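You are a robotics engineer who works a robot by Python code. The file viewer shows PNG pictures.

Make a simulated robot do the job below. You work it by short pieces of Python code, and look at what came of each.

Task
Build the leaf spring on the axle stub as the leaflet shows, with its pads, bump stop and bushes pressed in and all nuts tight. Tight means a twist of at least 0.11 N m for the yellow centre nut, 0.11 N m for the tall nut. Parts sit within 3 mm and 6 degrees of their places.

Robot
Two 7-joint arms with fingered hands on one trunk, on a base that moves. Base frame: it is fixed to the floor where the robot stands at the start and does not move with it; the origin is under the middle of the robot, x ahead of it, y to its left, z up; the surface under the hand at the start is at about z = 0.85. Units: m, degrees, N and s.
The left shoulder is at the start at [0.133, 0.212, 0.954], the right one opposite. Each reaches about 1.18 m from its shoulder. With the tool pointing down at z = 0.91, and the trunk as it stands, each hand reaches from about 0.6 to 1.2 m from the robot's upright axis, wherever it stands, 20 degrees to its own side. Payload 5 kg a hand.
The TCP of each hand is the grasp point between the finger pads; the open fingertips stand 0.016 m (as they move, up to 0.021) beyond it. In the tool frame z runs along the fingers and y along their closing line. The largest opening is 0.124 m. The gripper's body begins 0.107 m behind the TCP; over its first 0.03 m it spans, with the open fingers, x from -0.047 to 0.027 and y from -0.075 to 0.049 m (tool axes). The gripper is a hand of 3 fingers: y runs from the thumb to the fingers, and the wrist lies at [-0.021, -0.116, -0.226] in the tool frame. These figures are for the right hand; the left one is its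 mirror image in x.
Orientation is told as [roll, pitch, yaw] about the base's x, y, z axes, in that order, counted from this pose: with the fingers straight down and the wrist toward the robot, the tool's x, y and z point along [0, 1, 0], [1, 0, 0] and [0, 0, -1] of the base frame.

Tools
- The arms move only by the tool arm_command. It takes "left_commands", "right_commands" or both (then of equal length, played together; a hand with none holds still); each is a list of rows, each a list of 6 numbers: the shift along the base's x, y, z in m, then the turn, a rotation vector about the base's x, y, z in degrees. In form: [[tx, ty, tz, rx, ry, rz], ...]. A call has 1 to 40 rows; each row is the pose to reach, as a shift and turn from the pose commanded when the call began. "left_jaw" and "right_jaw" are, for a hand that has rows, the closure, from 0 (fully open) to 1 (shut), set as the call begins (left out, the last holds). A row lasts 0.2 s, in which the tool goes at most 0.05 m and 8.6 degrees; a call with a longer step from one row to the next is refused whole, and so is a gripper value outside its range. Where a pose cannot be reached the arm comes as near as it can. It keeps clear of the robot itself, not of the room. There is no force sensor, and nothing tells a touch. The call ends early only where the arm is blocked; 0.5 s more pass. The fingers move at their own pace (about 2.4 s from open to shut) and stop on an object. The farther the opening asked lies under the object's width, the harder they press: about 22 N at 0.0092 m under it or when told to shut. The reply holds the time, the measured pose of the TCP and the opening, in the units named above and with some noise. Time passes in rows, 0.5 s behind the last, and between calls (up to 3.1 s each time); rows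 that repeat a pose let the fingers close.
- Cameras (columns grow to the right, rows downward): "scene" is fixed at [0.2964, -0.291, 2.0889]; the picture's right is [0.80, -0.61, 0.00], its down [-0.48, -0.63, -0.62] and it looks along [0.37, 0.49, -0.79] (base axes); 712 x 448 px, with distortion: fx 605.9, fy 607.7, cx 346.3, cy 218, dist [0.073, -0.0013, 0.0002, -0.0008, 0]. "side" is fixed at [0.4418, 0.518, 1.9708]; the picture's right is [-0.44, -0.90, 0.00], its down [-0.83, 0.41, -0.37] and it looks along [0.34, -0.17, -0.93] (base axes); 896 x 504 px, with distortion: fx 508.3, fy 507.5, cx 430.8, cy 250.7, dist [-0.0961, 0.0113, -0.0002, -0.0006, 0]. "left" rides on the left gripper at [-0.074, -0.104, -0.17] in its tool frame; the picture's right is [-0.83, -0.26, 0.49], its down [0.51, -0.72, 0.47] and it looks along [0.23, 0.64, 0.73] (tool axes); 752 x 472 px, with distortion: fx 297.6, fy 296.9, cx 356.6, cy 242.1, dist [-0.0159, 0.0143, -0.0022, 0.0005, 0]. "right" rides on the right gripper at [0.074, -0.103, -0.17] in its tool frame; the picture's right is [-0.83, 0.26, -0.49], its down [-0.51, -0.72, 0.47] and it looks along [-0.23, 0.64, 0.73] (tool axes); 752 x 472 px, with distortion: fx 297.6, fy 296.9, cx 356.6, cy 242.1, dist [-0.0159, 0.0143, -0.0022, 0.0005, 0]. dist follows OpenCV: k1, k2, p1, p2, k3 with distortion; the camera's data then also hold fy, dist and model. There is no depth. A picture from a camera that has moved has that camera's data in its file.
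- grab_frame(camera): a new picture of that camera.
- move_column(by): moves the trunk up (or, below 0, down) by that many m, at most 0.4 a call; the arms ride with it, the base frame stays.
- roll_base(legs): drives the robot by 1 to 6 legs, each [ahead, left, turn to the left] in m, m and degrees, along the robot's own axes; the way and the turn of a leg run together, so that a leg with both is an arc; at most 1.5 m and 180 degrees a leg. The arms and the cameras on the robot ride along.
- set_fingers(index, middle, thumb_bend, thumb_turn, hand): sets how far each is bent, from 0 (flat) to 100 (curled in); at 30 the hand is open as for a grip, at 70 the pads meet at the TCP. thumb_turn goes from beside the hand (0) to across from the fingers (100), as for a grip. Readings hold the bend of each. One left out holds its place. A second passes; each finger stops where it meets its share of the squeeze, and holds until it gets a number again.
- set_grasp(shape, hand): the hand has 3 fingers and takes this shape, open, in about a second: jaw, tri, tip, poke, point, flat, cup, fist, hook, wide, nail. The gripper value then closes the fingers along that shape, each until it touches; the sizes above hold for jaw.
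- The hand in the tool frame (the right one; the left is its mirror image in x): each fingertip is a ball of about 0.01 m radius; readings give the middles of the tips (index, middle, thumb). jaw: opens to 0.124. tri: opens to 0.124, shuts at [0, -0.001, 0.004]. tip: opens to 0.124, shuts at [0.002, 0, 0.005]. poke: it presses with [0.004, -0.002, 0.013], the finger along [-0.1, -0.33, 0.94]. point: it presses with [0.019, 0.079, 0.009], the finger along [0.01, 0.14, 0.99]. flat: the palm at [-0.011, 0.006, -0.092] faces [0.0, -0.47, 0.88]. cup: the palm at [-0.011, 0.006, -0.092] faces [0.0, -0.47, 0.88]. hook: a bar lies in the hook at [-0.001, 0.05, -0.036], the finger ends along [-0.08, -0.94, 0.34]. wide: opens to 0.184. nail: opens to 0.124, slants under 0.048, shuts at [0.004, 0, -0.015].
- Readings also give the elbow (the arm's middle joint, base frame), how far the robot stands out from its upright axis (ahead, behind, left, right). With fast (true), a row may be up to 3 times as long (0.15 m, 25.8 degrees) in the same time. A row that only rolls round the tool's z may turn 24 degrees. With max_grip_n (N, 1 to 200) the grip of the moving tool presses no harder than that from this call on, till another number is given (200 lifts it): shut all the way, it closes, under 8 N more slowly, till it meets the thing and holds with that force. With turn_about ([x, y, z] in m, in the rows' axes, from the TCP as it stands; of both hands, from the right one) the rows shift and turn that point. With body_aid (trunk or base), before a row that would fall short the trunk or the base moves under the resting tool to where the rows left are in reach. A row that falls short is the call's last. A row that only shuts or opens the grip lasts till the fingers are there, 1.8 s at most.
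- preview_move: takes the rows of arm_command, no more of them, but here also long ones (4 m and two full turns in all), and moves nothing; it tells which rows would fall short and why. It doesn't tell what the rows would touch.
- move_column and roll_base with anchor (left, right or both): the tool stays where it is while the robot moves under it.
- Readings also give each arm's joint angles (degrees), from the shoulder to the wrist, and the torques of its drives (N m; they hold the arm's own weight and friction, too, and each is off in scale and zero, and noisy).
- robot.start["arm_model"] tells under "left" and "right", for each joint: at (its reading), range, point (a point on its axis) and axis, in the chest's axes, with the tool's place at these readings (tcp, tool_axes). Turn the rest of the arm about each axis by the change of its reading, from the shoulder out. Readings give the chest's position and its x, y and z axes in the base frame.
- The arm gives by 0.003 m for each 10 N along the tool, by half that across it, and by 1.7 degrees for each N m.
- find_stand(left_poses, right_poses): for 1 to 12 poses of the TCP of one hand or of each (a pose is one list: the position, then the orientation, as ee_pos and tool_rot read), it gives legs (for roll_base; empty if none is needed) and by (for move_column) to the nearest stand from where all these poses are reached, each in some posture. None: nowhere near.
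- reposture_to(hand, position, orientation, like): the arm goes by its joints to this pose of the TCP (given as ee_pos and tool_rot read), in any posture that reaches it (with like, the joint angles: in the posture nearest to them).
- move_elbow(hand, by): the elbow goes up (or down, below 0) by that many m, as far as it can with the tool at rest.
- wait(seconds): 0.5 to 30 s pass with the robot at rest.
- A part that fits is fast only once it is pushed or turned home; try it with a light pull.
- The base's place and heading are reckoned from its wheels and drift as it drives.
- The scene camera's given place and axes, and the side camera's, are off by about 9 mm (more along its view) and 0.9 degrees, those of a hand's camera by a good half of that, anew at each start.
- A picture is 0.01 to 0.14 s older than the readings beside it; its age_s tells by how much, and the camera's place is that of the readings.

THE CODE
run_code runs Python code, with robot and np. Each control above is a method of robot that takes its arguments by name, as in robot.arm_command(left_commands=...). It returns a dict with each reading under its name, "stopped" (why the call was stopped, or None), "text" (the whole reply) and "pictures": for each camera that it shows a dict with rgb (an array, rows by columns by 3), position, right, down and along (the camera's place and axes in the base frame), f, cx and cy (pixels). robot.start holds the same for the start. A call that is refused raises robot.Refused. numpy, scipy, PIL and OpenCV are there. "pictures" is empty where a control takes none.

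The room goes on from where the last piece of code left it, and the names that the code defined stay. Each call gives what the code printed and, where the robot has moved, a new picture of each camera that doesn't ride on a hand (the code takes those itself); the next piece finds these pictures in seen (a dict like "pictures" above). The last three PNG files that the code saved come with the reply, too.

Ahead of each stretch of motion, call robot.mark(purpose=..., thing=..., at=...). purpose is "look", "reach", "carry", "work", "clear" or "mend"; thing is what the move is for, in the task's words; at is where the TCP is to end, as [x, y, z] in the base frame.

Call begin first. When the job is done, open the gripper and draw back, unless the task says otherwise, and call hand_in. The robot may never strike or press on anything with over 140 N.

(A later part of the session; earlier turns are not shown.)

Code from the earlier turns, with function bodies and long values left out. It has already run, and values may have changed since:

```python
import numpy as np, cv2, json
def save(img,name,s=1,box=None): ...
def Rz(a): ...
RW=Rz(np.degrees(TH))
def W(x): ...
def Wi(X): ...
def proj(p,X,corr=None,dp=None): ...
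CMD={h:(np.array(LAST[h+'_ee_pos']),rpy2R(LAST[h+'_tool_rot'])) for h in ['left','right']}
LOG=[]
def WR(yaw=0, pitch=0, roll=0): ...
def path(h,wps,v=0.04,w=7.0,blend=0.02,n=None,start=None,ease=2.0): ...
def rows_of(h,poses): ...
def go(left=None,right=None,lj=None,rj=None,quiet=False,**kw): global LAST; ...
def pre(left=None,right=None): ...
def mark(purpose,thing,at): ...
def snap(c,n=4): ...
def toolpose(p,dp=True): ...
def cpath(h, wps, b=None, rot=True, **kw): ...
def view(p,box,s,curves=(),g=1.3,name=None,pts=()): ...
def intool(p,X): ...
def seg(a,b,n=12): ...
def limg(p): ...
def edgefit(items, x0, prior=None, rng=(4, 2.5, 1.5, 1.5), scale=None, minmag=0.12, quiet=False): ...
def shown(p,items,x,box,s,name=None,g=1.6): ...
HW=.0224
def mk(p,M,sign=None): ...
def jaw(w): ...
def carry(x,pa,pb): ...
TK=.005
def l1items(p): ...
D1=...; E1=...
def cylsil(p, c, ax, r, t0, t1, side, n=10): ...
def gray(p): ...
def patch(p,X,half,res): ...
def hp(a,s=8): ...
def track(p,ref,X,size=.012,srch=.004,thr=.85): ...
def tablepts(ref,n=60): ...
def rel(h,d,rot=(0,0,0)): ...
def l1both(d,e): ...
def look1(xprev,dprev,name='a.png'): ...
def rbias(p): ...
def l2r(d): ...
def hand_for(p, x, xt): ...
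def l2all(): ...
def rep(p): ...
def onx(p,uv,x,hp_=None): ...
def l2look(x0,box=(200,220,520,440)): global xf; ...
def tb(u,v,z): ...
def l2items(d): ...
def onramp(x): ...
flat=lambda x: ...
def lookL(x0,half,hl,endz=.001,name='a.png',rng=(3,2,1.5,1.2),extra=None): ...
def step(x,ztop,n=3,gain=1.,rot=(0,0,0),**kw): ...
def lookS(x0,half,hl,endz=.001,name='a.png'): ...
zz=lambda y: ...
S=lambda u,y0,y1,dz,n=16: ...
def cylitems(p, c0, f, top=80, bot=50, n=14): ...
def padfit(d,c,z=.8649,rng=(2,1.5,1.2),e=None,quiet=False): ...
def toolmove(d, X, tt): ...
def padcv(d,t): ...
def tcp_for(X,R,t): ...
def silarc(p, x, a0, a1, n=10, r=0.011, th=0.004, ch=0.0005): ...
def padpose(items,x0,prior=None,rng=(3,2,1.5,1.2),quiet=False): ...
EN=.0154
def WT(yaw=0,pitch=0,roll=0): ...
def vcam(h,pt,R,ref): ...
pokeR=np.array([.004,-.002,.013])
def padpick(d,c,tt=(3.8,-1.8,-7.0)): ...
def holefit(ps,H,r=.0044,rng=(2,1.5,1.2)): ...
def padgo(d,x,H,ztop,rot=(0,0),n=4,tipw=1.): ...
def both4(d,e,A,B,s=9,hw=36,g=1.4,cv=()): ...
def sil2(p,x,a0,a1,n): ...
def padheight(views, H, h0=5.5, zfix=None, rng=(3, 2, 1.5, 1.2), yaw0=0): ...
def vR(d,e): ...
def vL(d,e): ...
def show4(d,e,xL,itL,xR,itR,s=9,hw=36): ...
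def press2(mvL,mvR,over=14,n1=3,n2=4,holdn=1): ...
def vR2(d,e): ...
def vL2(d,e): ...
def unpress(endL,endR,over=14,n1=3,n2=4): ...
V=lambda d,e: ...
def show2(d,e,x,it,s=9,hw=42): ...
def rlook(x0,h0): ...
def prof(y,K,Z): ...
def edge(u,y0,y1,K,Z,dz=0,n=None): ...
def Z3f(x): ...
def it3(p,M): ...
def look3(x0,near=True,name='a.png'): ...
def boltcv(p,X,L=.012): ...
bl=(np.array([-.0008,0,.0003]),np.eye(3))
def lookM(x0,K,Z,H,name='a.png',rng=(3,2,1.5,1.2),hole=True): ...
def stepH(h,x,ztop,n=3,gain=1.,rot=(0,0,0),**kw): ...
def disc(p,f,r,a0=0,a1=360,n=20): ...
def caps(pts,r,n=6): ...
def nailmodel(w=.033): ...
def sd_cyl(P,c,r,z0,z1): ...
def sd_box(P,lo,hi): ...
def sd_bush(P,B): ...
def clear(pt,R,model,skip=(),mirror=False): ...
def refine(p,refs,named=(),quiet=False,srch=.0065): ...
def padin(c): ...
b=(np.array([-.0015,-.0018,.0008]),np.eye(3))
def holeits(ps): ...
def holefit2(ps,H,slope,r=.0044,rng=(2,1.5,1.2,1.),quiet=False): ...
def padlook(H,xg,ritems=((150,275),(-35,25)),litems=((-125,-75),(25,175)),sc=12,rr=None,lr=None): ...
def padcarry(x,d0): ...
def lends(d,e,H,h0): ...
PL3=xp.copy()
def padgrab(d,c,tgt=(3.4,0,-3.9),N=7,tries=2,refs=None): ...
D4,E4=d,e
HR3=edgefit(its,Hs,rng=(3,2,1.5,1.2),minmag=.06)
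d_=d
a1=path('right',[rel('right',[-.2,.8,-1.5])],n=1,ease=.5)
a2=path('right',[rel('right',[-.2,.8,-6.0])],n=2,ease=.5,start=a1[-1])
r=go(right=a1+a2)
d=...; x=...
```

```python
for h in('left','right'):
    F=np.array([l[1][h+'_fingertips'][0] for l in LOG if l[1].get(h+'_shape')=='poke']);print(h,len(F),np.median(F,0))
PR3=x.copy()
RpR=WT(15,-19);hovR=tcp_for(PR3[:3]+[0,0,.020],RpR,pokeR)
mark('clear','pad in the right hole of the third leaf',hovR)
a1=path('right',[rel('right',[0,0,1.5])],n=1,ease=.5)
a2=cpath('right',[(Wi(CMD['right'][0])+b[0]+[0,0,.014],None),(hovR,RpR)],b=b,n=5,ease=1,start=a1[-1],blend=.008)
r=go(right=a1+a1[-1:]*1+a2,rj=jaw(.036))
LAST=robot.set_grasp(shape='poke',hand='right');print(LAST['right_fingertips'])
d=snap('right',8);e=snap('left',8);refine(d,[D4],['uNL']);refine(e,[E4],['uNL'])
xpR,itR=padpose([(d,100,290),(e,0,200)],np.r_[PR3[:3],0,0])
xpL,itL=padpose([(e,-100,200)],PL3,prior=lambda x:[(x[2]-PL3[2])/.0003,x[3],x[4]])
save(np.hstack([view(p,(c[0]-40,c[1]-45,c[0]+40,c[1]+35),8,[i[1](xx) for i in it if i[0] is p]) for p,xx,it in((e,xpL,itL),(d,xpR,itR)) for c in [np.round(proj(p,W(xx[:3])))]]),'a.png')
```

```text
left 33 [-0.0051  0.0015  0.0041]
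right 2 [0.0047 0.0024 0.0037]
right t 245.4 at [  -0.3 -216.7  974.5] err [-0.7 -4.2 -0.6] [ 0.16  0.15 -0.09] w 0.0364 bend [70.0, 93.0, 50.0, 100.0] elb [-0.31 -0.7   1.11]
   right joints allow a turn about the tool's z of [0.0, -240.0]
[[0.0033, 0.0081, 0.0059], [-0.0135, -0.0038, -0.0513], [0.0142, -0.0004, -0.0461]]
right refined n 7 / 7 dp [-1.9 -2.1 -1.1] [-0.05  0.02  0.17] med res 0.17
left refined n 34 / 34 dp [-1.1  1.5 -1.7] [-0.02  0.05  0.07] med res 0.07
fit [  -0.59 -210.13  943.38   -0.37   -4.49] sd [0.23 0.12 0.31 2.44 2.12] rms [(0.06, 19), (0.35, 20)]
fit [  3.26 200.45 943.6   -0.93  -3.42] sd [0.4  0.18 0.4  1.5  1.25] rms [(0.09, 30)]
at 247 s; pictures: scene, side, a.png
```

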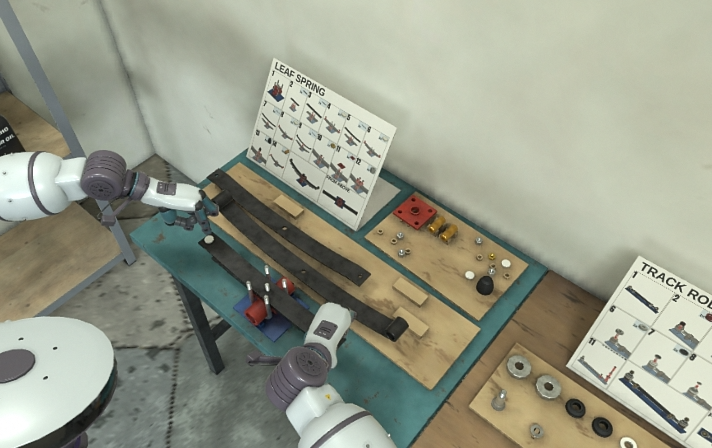

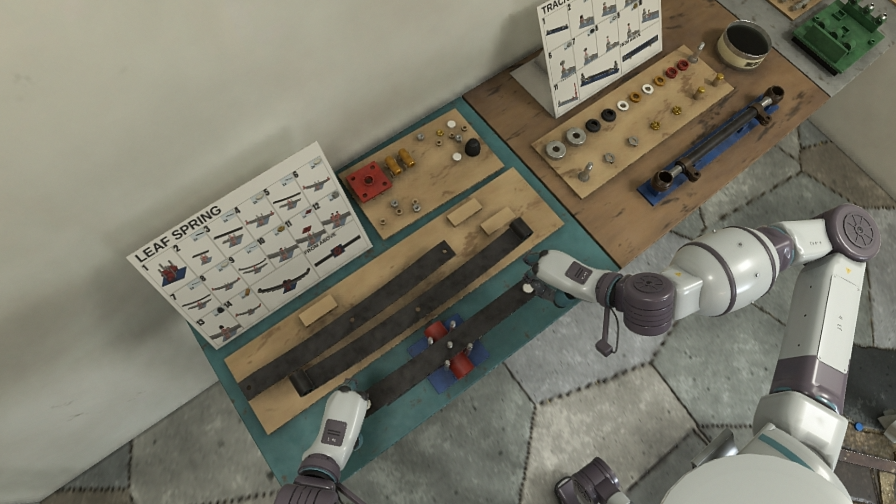

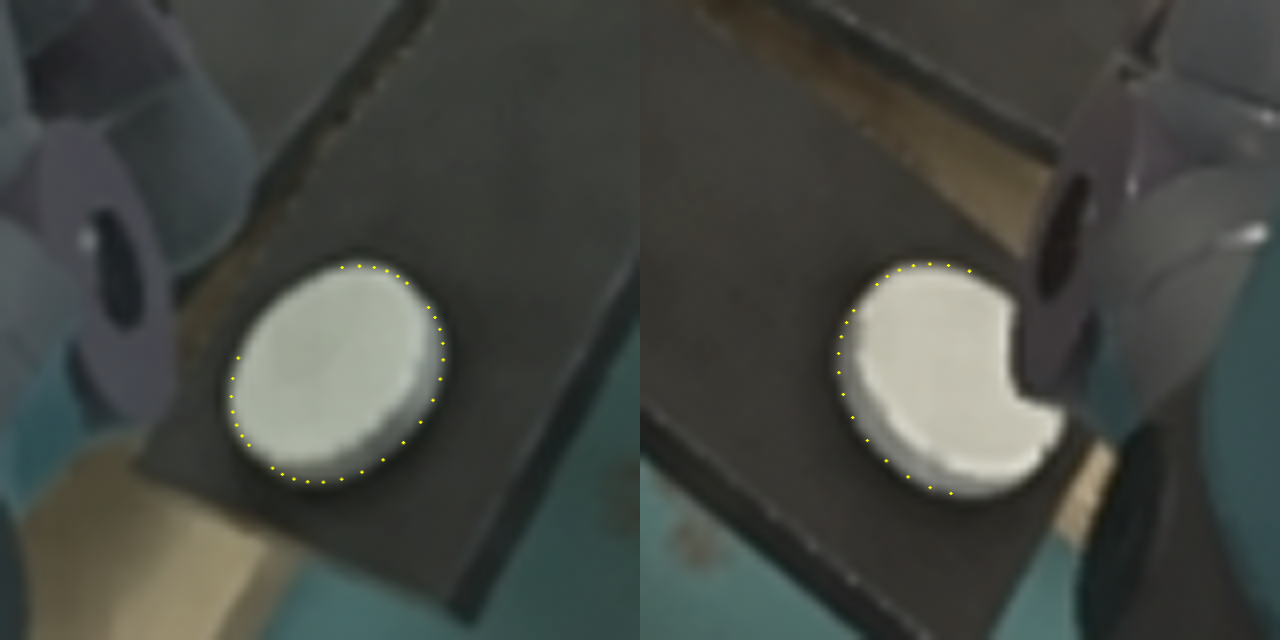

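```python
for l in LOG:
    if l[1]['clock'] in(158.3,170.9): print(l[1]['clock'],l[1]['left_fingertips'][0],l[1]['right_fingertips'][0])
def pokemv(p,pad,back=3.5):
    s=-1 if p['cam']=='left' else 1;pos,R=toolpose(p);ball=Wi(pos+R@np.array([s*.0049,.0017,.004]))
    hd=RW.T@R[:,1];hd[2]=0;hd/=np.linalg.norm(hd)
    return (np.array(pad[:3])+[0,0,.0113]-hd*back/1000-ball)*1000
mvL=pokemv(e,xpL);mvR=pokemv(d,xpR);print(mvL,mvR)
endL=(Wi(CMD['left'][0]),CMD['left'][1]);endR=(Wi(CMD['right'][0]),CMD['right'][1])
mark('work','press the two pads home in the third leaf',Wi(CMD['right'][0])+mvR/1000)
r=press2(mvL,mvR,over=13);print(r['left_joint torques'],r['right_joint torques'],r['left_fingertips'][0],r['right_fingertips'][0])
d=snap('right',6);e=snap('left',6);refine(d,[D4],['uNL']);refine(e,[E4],['uNL'])
save(np.hstack([view(p,(c[0]-50,c[1]-55,c[0]+50,c[1]+45),7,[silarc(p,np.r_[xx[:2],xx[2]-.002,0,0],0,360,30)]) for p,xx in((e,xpL),(d,xpR)) for c in [np.round(proj(p,W(xx[:3])))]]),'a.png')
```

```text
158.3 [-0.0035, 0.0029, 0.0051] [0.0036, 0.0035, 0.0033]
170.9 [-0.0047, 0.002, 0.0046] [0.007, 0.0168, -0.0157]
[ -2.5409   3.1513 -20.1123] [ -3.3318   0.611  -16.0963]
left t 247.9 at [  3.5 208.4 964.7] err [-0.4  0.2 19.7] [0.   0.14 0.01] w 0.0 bend [70.0, 93.0, 100.0, 100.0] elb [-0.46  0.62  1.11]
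right t 247.9 at [   0.7 -214.   970.6] err [ 3.6 -2.  24.6] [ 0.16  0.15 -0.19] w 0.0 bend [71.0, 93.0, 100.0, 100.0] elb [-0.31 -0.7   1.11]
   right hand out of reach, approached as far as the arm can row 2 (row 2: joint 4 at its end (1 is at the shoulder); short by 0.008 m and 0.0 degrees)
   left joints allow a turn about the tool's z of [190.0, -150.0]
   right joints allow a turn about the tool's z of [0.0, -240.0]
[19.75, 3.93, 14.98, -2.17, -0.07, 1.67, 0.08] [21.03, 3.03, 16.96, -5.89, -1.45, 0.32, -0.33] [-0.004, 0.0015, 0.0038] [0.0034, 0.0018, 0.0041]
right refined n 5 / 5 dp [-2.2 -2.1 -0.5] [-0.04  0.03  0.06] med res 0.09
left refined n 26 / 26 dp [-0.7  1.4 -0.6] [0.02 0.06 0.01] med res 0.12
at 248 s; pictures: scene, side, a.png
```

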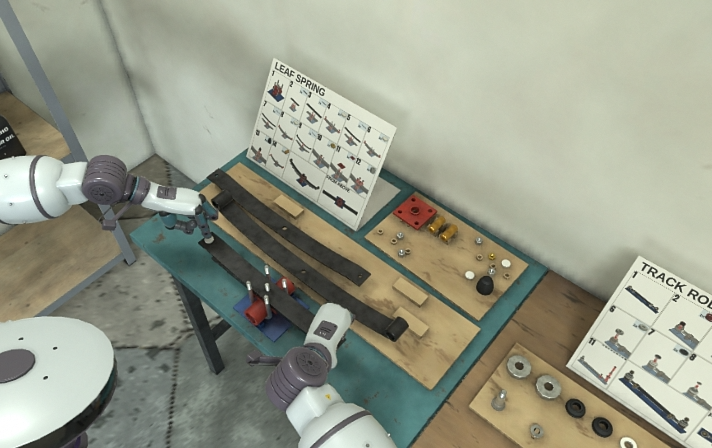

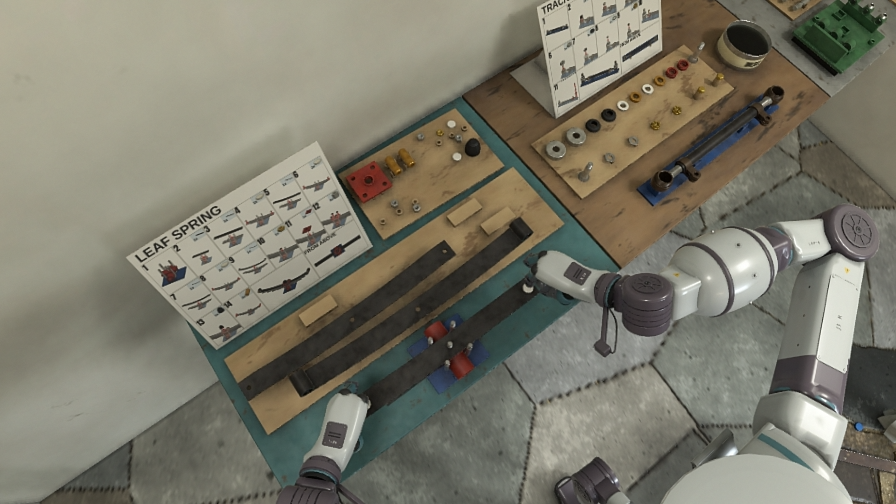

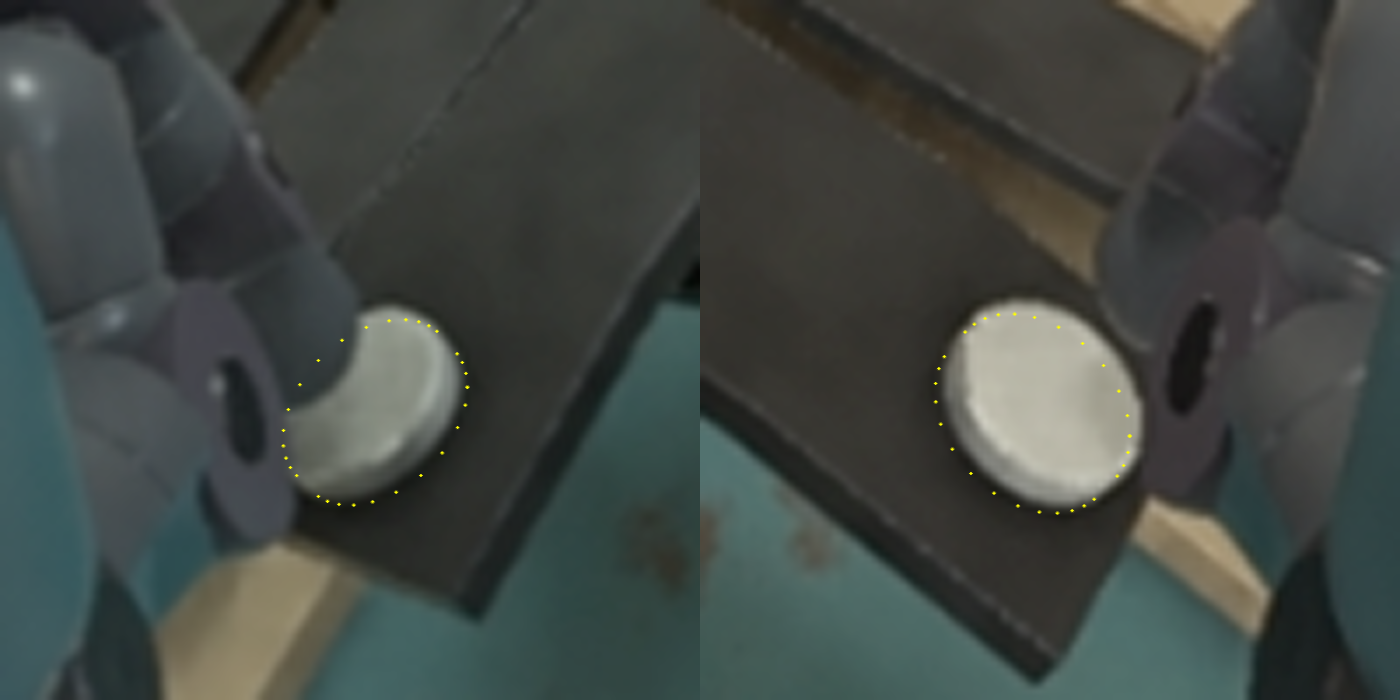

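```python
print(r['text'][:1500])
def resync(h,bb):
    p=snap(h,6);pos,R=toolpose(p,False);CMD[h]=(pos-RW@bb[0],CMD[h][1])
resync('left',bl);resync('right',b)
print(r['right_joint angles'],robot.start['arm_model']['right'][3] if isinstance(robot.start['arm_model']['right'],list) else robot.start['arm_model']['right'].keys())
for yw,pt_ in[(15,-12),(15,-7),(15,0),(30,-12),(45,-12),(0,-12)]:
    R=WT(yw,pt_);tp=tcp_for(xpR[:3]-[0,0,.018],R,pokeR);print(yw,pt_,end=' ');pre(right=path('right',[(tp,R)],n=6))
```

```text
clock: 247.9
left_ee_pos: [0.5729, 0.6064, 0.9647]
left_tool_rot: [-0.1, -18.9, -34.6]
left_gripper_width: 0.0
left_shape: poke
left_bend: [70.0, 93.0, 100.0, 100.0]
left_fingertips: [[-0.004, 0.0015, 0.0038], [0.0125, -0.0038, -0.0562], [-0.0083, -0.0037, -0.0502]]
left_joint angles: [114.5, 85.9, -74.5, 129.0, 95.3, -38.4, -3.3]
left_joint torques: [19.75, 3.93, 14.98, -2.17, -0.07, 1.67, 0.08]
left_elbow: [0.0464, 0.9311, 1.1053]
right_ee_pos: [0.6461, 0.1904, 0.9706]
right_tool_rot: [0.2, -18.9, 25.1]
right_gripper_width: 0.0
right_shape: poke
right_bend: [71.0, 93.0, 100.0, 100.0]
right_fingertips: [[0.0034, 0.0018, 0.0041], [-0.0135, -0.0041, -0.0567], [0.0078, -0.003, -0.0502]]
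right_joint angles: [123.8, 67.7, -82.0, 143.8, 44.3, -69.5, 69.6]
right_joint torques: [21.03, 3.03, 16.96, -5.89, -1.45, 0.32, -0.33]
right_elbow: [0.4277, -0.3472, 1.1085]
right hand out of reach, approached as far as the arm can: row 2 (row 2: joint 4 at its end (1 is at the shoulder); short by 0.008 m and 0.0 degrees)
left joints allow a turn about the tool's z of: [190.0, -150.0]
right joints allow a turn about the tool's z of: [0.0, -240.0]
trunk travel left (down, up): [-0.297, 0.266]
robot x, y, heading: [0.0033, 0.2276, 10.6]
stands out: [0.673, 0.294, 0.769, 0.716]
chest position: [0.0856, 0.2428, 1.1211]
chest axes: [[0.8049, 0.1491, -0.5744], [-0.1822, 0.9833, -0.0001], [0.5647, 0.1047, 0.8186]]
[123.8, 67.7, -82.0, 143.8, 44.3, -69.5, 69.6] dict_keys(['at', 'range', 'point', 'axis', 'slides', 'tcp', 'tool_axes'])
15 -12 ['every row is in reach']
15 -7 ['every row is in reach']
15 0 ['every row is in reach']
30 -12 ['every row is in reach']
45 -12 ['every row is in reach']
0 -12 ['every row is in reach']
at 248 s; pictures: scene, side
```

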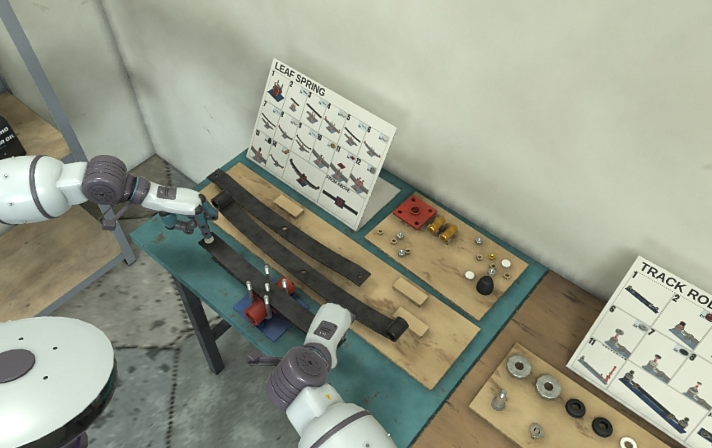

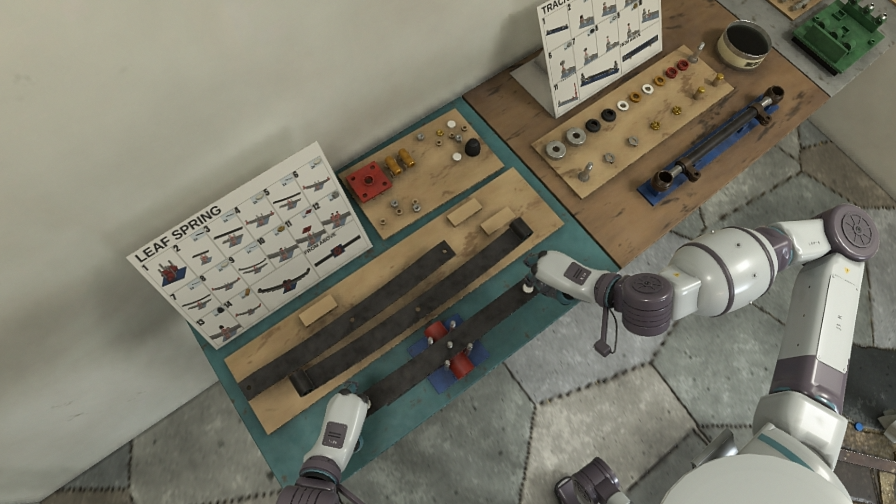

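```python
for dz in(0,-.001,-.003,-.006): print(dz,robot.preview_move(right_commands=[[0,0,dz,0,0,0]])['text'][:260].replace('\n',' | '))
_go=go
def go(left=None,right=None,lj=None,rj=None,quiet=False,chk=True,**kw):
    if chk:
        a={h+'_commands':rows_of(h,x[:40]) for h,x in [('left',left),('right',right)] if x}
        n=max(len(v) for v in a.values()); a={k:v+[v[-1]]*(n-len(v)) for k,v in a.items()}
        t=robot.preview_move(**a)['text']
        if 'every row is in reach' not in t: raise RuntimeError(t)
    return _go(left,right,lj,rj,quiet,**kw)
```

```text
0 every row is in reach | right fingertips at the last pose, as now bent (base frame): [[0.647, 0.194, 0.967], [0.631, 0.168, 1.023], [0.624, 0.188, 1.017]]
-0.001 every row is in reach | right fingertips at the last pose, as now bent (base frame): [[0.647, 0.194, 0.966], [0.631, 0.168, 1.022], [0.624, 0.188, 1.016]]
-0.003 every row is in reach | right fingertips at the last pose, as now bent (base frame): [[0.647, 0.194, 0.964], [0.631, 0.168, 1.02], [0.624, 0.188, 1.014]]
-0.006 every row is in reach | right fingertips at the last pose, as now bent (base frame): [[0.647, 0.194, 0.961], [0.631, 0.168, 1.017], [0.624, 0.188, 1.011]]
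at 248 s; pictures: scene, side
```

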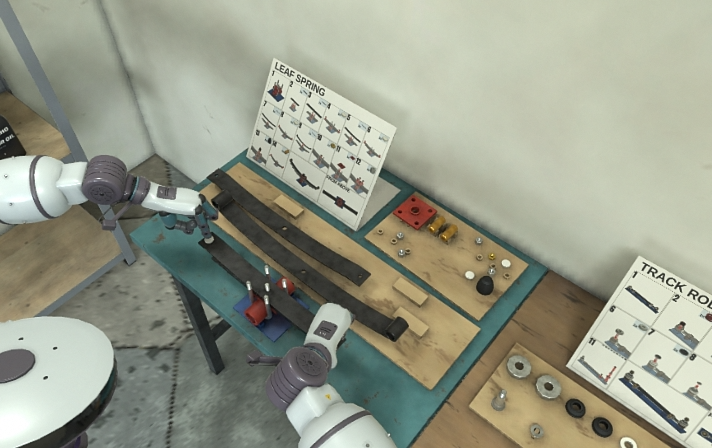

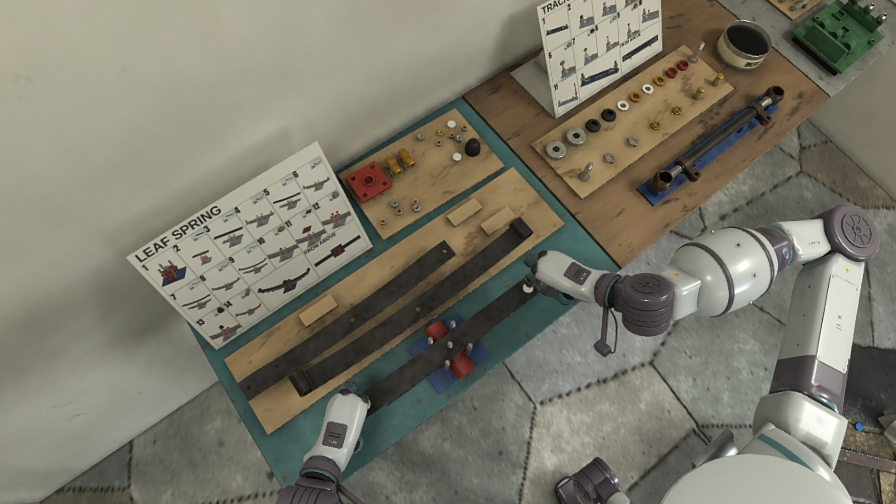

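```python
RpR=WT(15,-10);bR=rbias(d);ballR=np.array([.0049,.0017,.004])
hd=Rz(15)@[1,0,0]
tp=tcp_for(xpR[:3]+[0,0,.0113+.004]-hd*.002,RpR,ballR)
r=go(right=cpath('right',[(tp,RpR)],b=bR,rot=False,n=3,ease=1))
d=snap('right',6);refine(d,[D4,D1],['uNL']);e=snap('left',6);refine(e,[E4],['uNL'])
mvL=pokemv(e,xpL,3);mvR=pokemv(d,xpR,2);print(mvL,mvR)
if np.abs(mvL).max()<9 and np.abs(mvR).max()<9:
    r=press2(mvL,mvR,over=13,n1=2);print(r['left_joint torques'],r['right_joint torques'],r['left_fingertips'][0],r['right_fingertips'][0])
    d=snap('right',6);e=snap('left',6);refine(d,[D4],['uNL']);refine(e,[E4],['uNL'])
save(np.hstack([view(p,(c[0]-50,c[1]-55,c[0]+50,c[1]+45),7,[silarc(p,np.r_[xx[:2],xx[2]-.002,0,0],0,360,30)]) for p,xx in((e,xpL),(d,xpR)) for c in [np.round(proj(p,W(xx[:3])))]]),'a.png')
```

```text
right t 249.0 at [  -1.3 -213.4  963.1] err [-1.5 -1.2  1. ] [0.19 0.05 0.08] w 0.0 bend [71.0, 93.0, 100.0, 100.0] elb [-0.29 -0.69  1.12]
   right joints allow a turn about the tool's z of [100.0, -230.0]
right refined n 10 / 10 dp [-1.6 -1.3  0.8] [-0.06  0.01 -0.02] med res 0.17
left refined n 27 / 27 dp [-0.8  1.2 -0.6] [0.02 0.06 0.01] med res 0.11
[-0.8547  0.2309 -4.6313] [ 0.2035 -0.4157 -5.2908]
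left t 250.8 at [  0.6 209.1 956.3] err [-3.2  2.2 10.5] [-0.5  -0.63  0.08] w 0.0 bend [70.0, 93.0, 100.0, 100.0] elb [-0.46  0.62  1.1 ]
right t 250.8 at [  -3.5 -215.4  956.9] err [-3.9 -2.8 13.1] [ 0.61 -0.77  0.02] w 0.0 bend [71.0, 93.0, 100.0, 100.0] elb [-0.29 -0.7   1.12]
   left joints allow a turn about the tool's z of [190.0, -150.0]
   right joints allow a turn about the tool's z of [100.0, -240.0]
[9.37, 2.9, 3.92, 0.36, -0.16, -2.15, -0.25] [10.46, 0.11, 5.75, -3.46, 2.11, -0.88, -0.63] [-0.004, 0.0015, 0.0038] [0.0042, 0.0006, 0.0042]
right refined n 9 / 9 dp [-1.5 -1.7 -0.7] [-0.07  0.08  0.16] med res 0.15
left refined n 21 / 22 dp [-0.4  0.8 -2.5] [-0.03 -0.01 -0.  ] med res 0.11
at 251 s; pictures: scene, side, a.png
```

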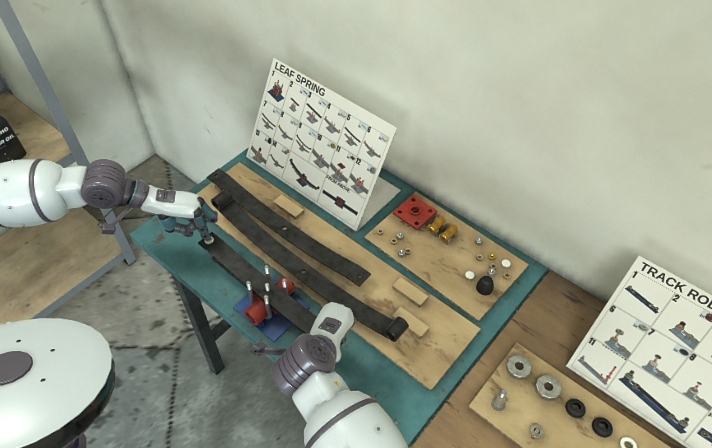

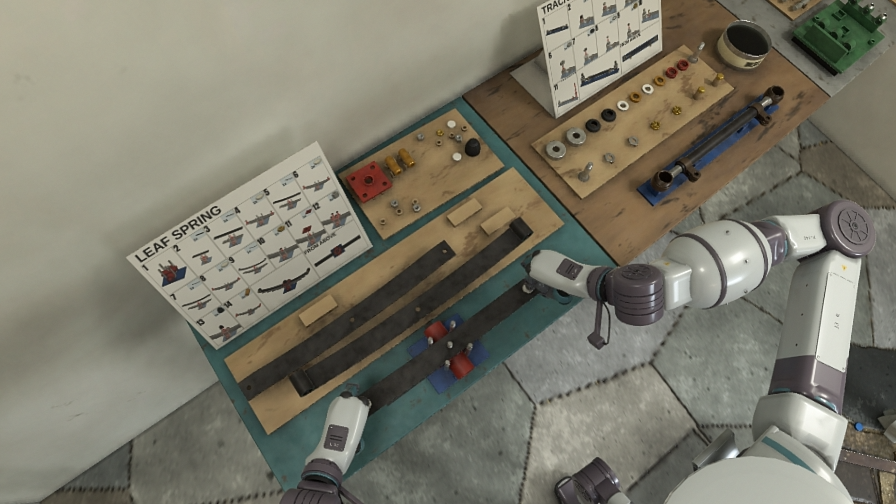

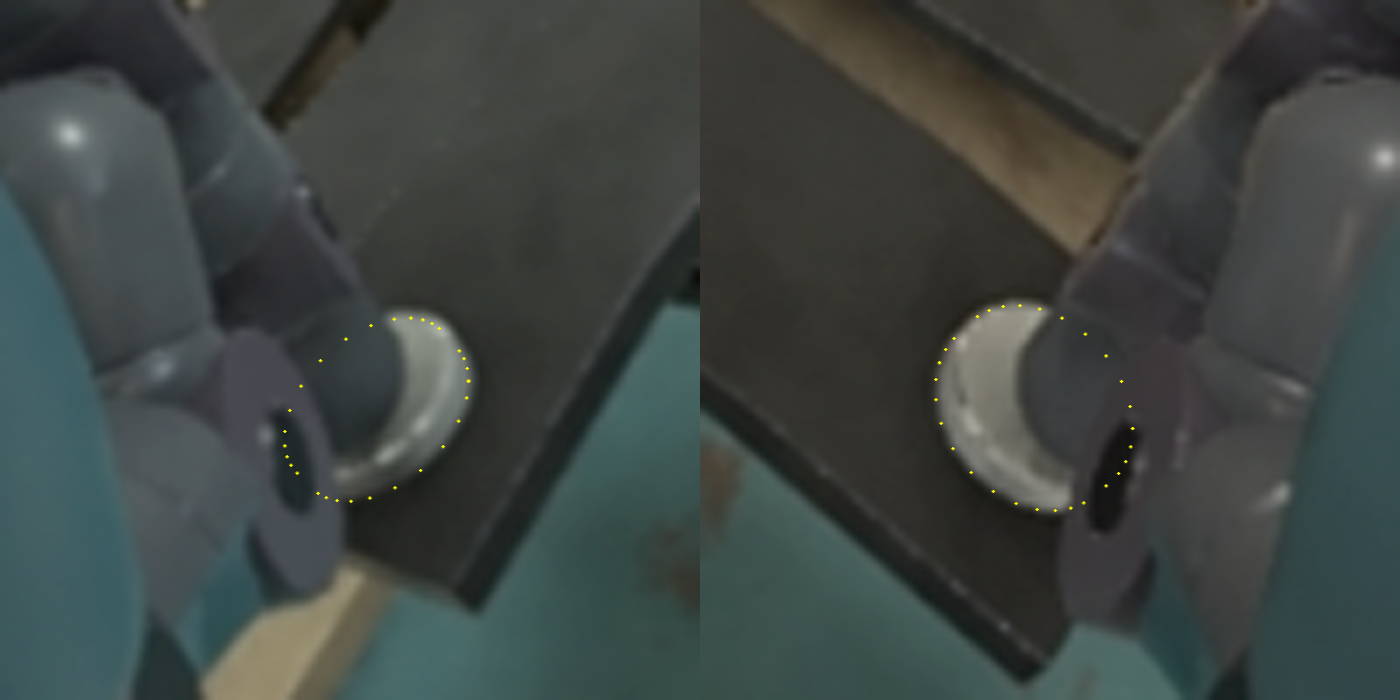

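```python
endL=[(np.array([.012,.215,.992]),WT(-30,-12))];endR=[(np.array([.010,-.212,.990]),WT(14,-5))]
mark('clear','pads in the third leaf',endR[0][0])
r=unpress(endL,endR,over=13,n1=2,n2=4)
d=snap('right',8);e=snap('left',8);refine(d,[D4,D1],['uNL']);refine(e,[E4,E1],['uNL'])
VL=[(e,[seg([-HW,EN-.002,-TK],[-HW,-.025,-TK],14),seg([-HW+.002,EN,0],[.008,EN,0],12),seg([HW,-.005,0],[HW,-.035,0],8)],[(-140,170)])]
VR=[(d,[seg([-HW,-EN+.002,-TK],[-HW,.025,-TK],14),seg([HW,.005,0],[HW,.03,0],8),seg([-HW+.002,-EN,0],[-.008,-EN,0],6)],[(70,290)])]
xL,itL=padheight(VL,np.r_[xpL[:2],.937],h0=4.5,zfix=.937);xR,itR=padheight(VR,np.r_[xpR[:2],.937],h0=4.5,zfix=.937)
save(np.hstack([view(p,(c[0]-45,c[1]-45,c[0]+45,c[1]+45),8,[i[1](xx) for i in it]) for p,xx,it in((e,xL,itL),(d,xR,itR)) for c in [np.round(proj(p,W(xx[:3])))]]),'a.png')
save(np.vstack([e['rgb'],d['rgb']]),'b.png',1.4)
```

```text
left t 253.0 at [ 12.3 216.4 992.1] err [0.3 1.4 0.1] [-0.    0.    0.24] w 0.0 bend [71.0, 93.0, 100.0, 100.0] elb [-0.43  0.62  1.11]
right t 253.0 at [   6.9 -214.2  989.9] err [-3.1 -2.2 -0.1] [0.19 0.05 0.16] w 0.0 bend [71.0, 93.0, 100.0, 100.0] elb [-0.27 -0.68  1.14]
   left joints allow a turn about the tool's z of [200.0, -130.0]
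   right joints allow a turn about the tool's z of [110.0, -230.0]
right refined n 13 / 13 dp [-0.3 -1.8  0.9] [-0.04 -0.01  0.19] med res 0.11
left refined n 42 / 42 dp [-0.   0.3 -0.3] [ 0.   -0.   -0.02] med res 0.12
fit [  2.83 200.28 937.36  -0.76   4.64] sd [0.32 0.09 0.46 0.42 0.31] rms [(0.17, 14), (0.22, 12), (0.1, 7), (0.3, 30)]
fit [   0.24 -210.04  937.59    0.01    3.84] sd [0.23 0.13 0.44 0.33 0.27] rms [(0.08, 14), (0.05, 8), (0.31, 6), (0.15, 22)]
at 253 s; pictures: scene, side, a.png, b.png
```

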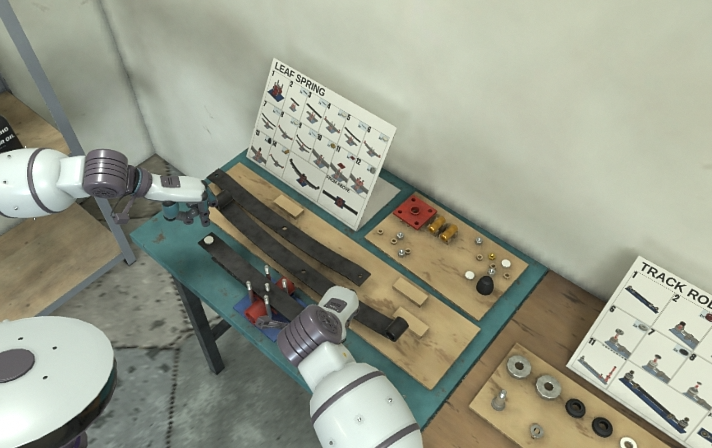

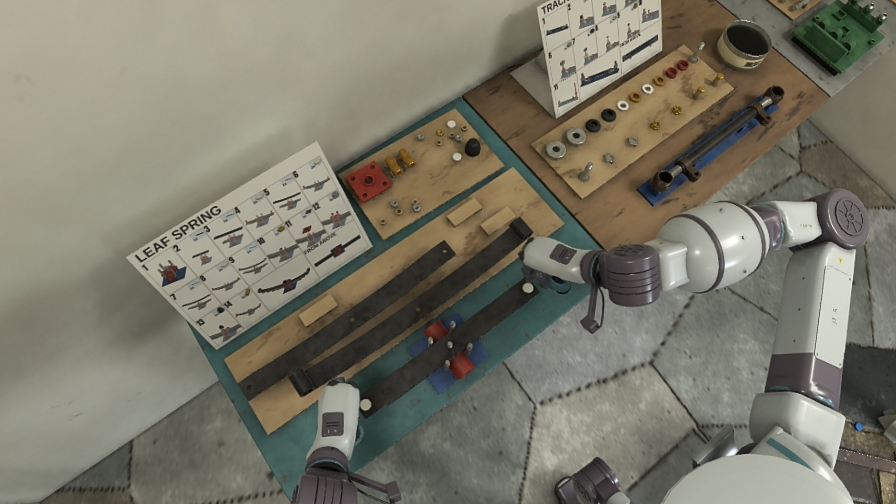

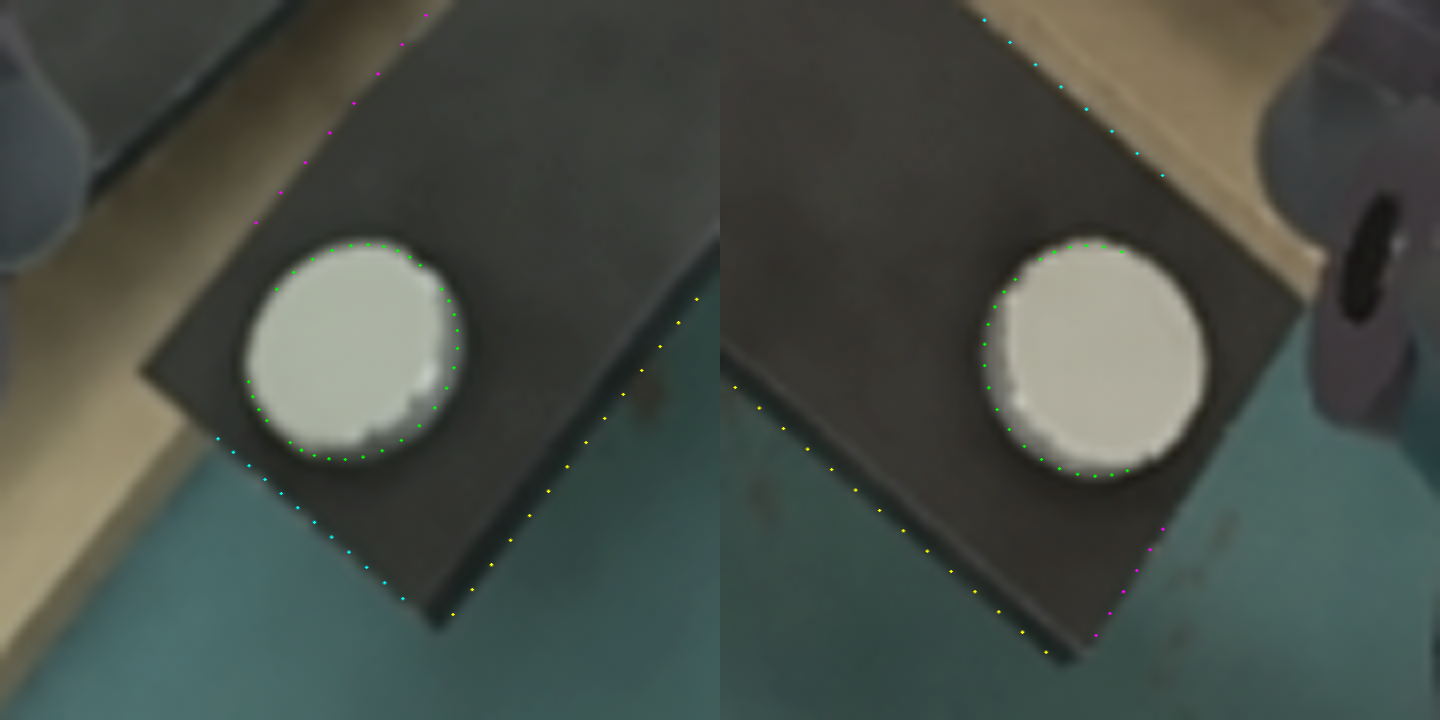

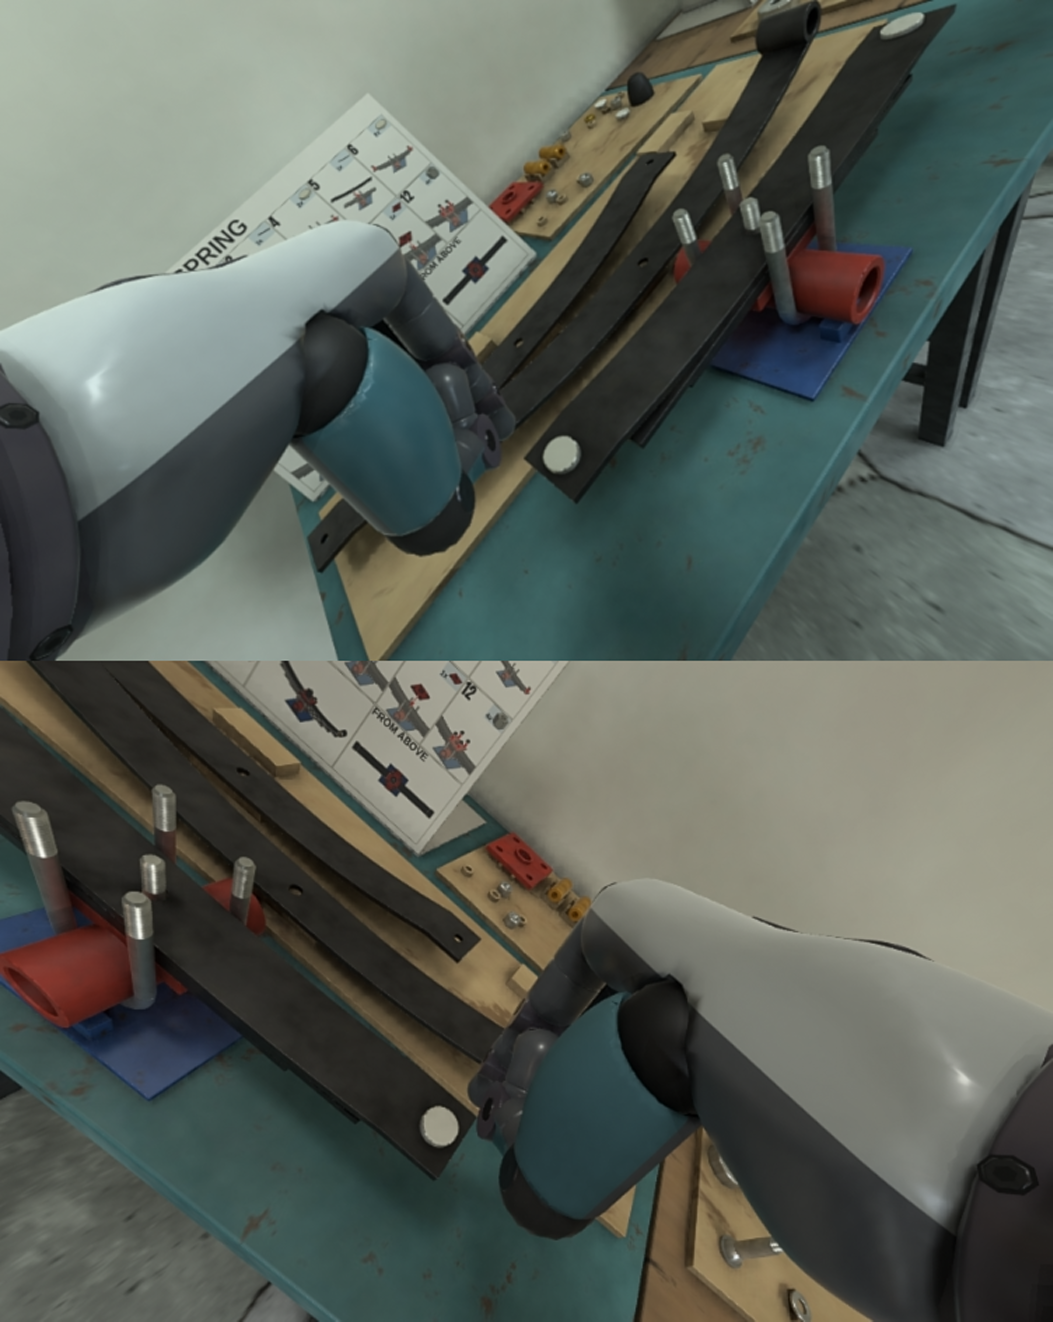

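```python
D5,E5=d,e
PLt=np.array([.0030,.2003,.9415]);PRt=np.array([.0003,-.2101,.9414])
RnL=WR(-25);RnR=WR(14)
bL=rbias(e);bR=rbias(d);print(bL[0],bR[0])
tL=tcp_for(PLt,RnL,[-.003,0,.007]);tR=tcp_for(PRt,RnR,[.003,0,.007])
mark('reach','pads in the third leaf, for a light pull',tR-[0,0,.01])
LAST=robot.set_grasp(shape='nail',hand='left');LAST=robot.set_grasp(shape='nail',hand='right')
ll=cpath('left',[(tL+[0,0,.02],RnL),(tL,RnL)],b=bL,rot=False,n=8,ease=1.5,blend=.01);rr=cpath('right',[(tR+[0,0,.02],RnR),(tR,RnR)],b=bR,rot=False,n=8,ease=1.5,blend=.01)
r=go(left=ll,right=rr,lj=jaw(.033),rj=jaw(.033))
def pads2(PLt,PRt,rl,rr_,hw=45):
    d=snap('right',6);e=snap('left',6);refine(d,rr_,['uNL'],quiet=True);refine(e,rl,['uNL'],quiet=True)
    out=[];ims=[]
    for p,P,ar in((e,PLt,((-85,40),)),(d,PRt,((140,265),))):
        x,it=padpose([(p,*a) for a in ar],np.r_[P,0,0],prior=lambda x:[(x[2]-P[2])/.00003,x[3]*10,x[4]*10],quiet=True)
        print(p['cam'],'nl',p.get('nl'),'pad',np.round((x[:3]-P)*1000,1),'in tool',np.round(intool(p,W(x[:3]))*1000,1));out.append(x[:3])
        c=np.round(proj(p,W(x[:3])));ims.append(view(p,(c[0]-hw,c[1]-hw,c[0]+hw,c[1]+hw),8,[i[1](x) for i in it]))
    save(np.hstack(ims),'a.png');return e,d,out[0],out[1]
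e,d,cL,cR=pads2(PLt,PRt,[E5,E1],[D5,D1])
```

```text
[-0.0003  0.0013 -0.0007] [-0.0047 -0.0033  0.0003]
left t 257.7 at [  4.9 203.1 948.7] err [ 0.3  1.4 -0.5] [-0.08 -0.4   0.04] w 0.033 bend [71.0, 93.0, 50.0, 100.0] elb [-0.37  0.6   1.11]
right t 257.7 at [   3.  -211.3  949.4] err [-2.7 -1.6  1.3] [ 0.15 -0.17  0.04] w 0.033 bend [71.0, 93.0, 50.0, 100.0] elb [-0.26 -0.68  1.13]
   left joints allow a turn about the tool's z of [200.0, -130.0]
   right joints allow a turn about the tool's z of [110.0, -230.0]
left nl 39 pad [-0.3 -0.5  0. ] in tool [-3.7  0.1  6.5]
right nl 13 pad [0.1 0.3 0. ] in tool [ 2.8 -1.4  8.5]
at 258 s; pictures: scene, side, a.png
```

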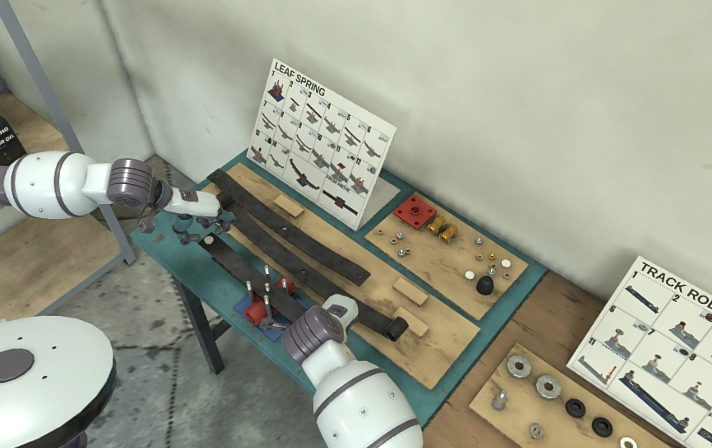

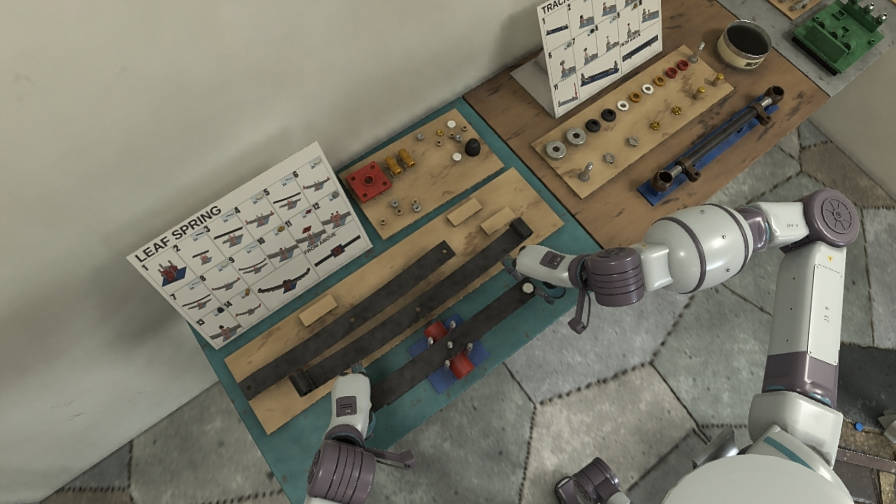

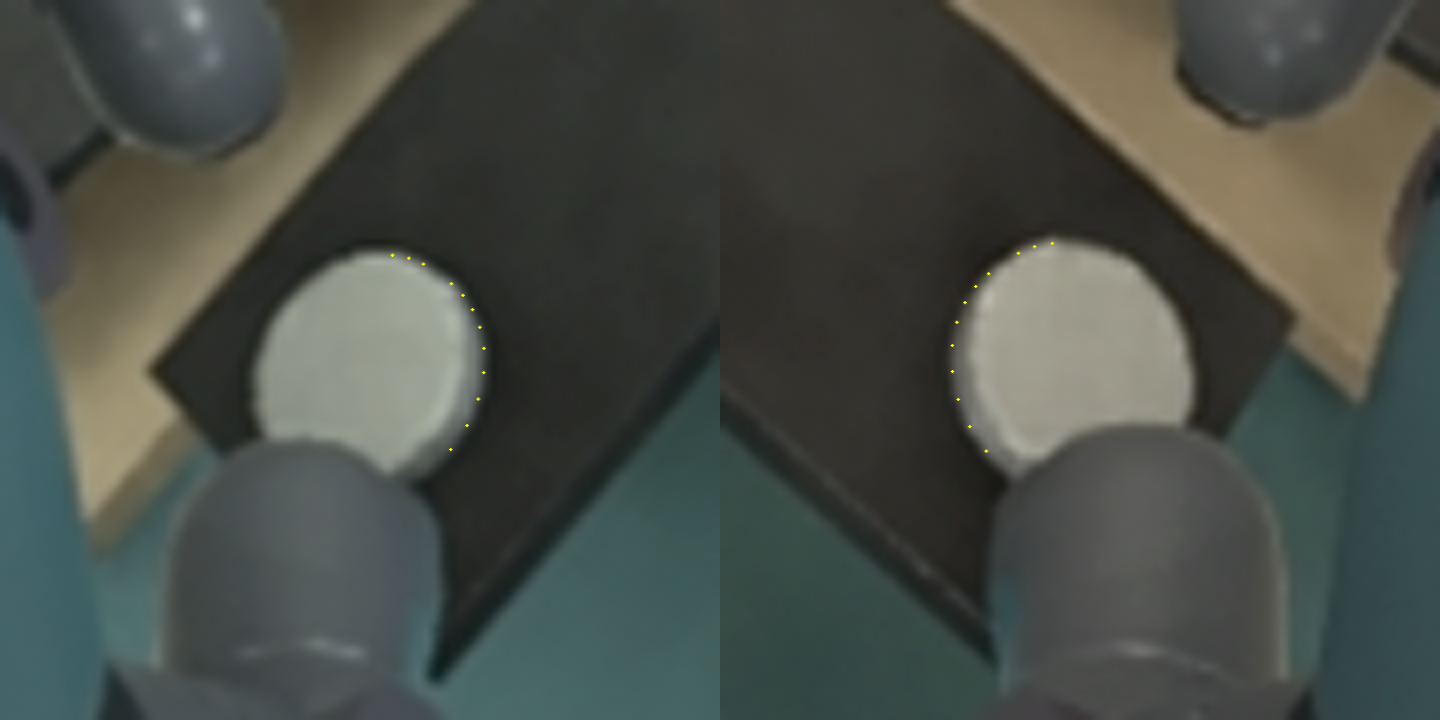

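```python
mvL=toolmove(e,cL,[-3.3,-.8,-3.3]);mvR=toolmove(d,cR,[3.3,-.8,-3.3]);print(mvL,mvR)
r=go(left=path('left',[rel('left',mvL)],n=3,ease=1),right=path('right',[rel('right',mvR)],n=3,ease=1),lj=jaw(.022),rj=jaw(.022))
e,d,cL,cR=pads2(PLt,PRt,[E5,E1],[D5,D1])
```

```text
[ 0.6786 -0.7548 -9.8227] [ -0.4352  -0.6431 -11.7645]
left t 258.8 at [  5.3 201.8 938.1] err [ 0.1  0.8 -1.3] [-0.04 -0.31  0.04] w 0.0223 bend [72.0, 93.0, 50.0, 100.0] elb [-0.37  0.61  1.11]
right t 258.8 at [   3.1 -212.2  936.6] err [-2.2 -1.8  0.3] [ 0.15 -0.17  0.04] w 0.0231 bend [72.0, 93.0, 50.0, 100.0] elb [-0.26 -0.67  1.12]
   left joints allow a turn about the tool's z of [200.0, -130.0]
   right joints allow a turn about the tool's z of [110.0, -230.0]
left nl 32 pad [-0.2 -0.4  0. ] in tool [-2.6 -1.7 -3.5]
right nl 15 pad [0.1 0.3 0. ] in tool [ 4.5 -0.9 -4. ]
at 259 s; pictures: scene, side, a.png
```

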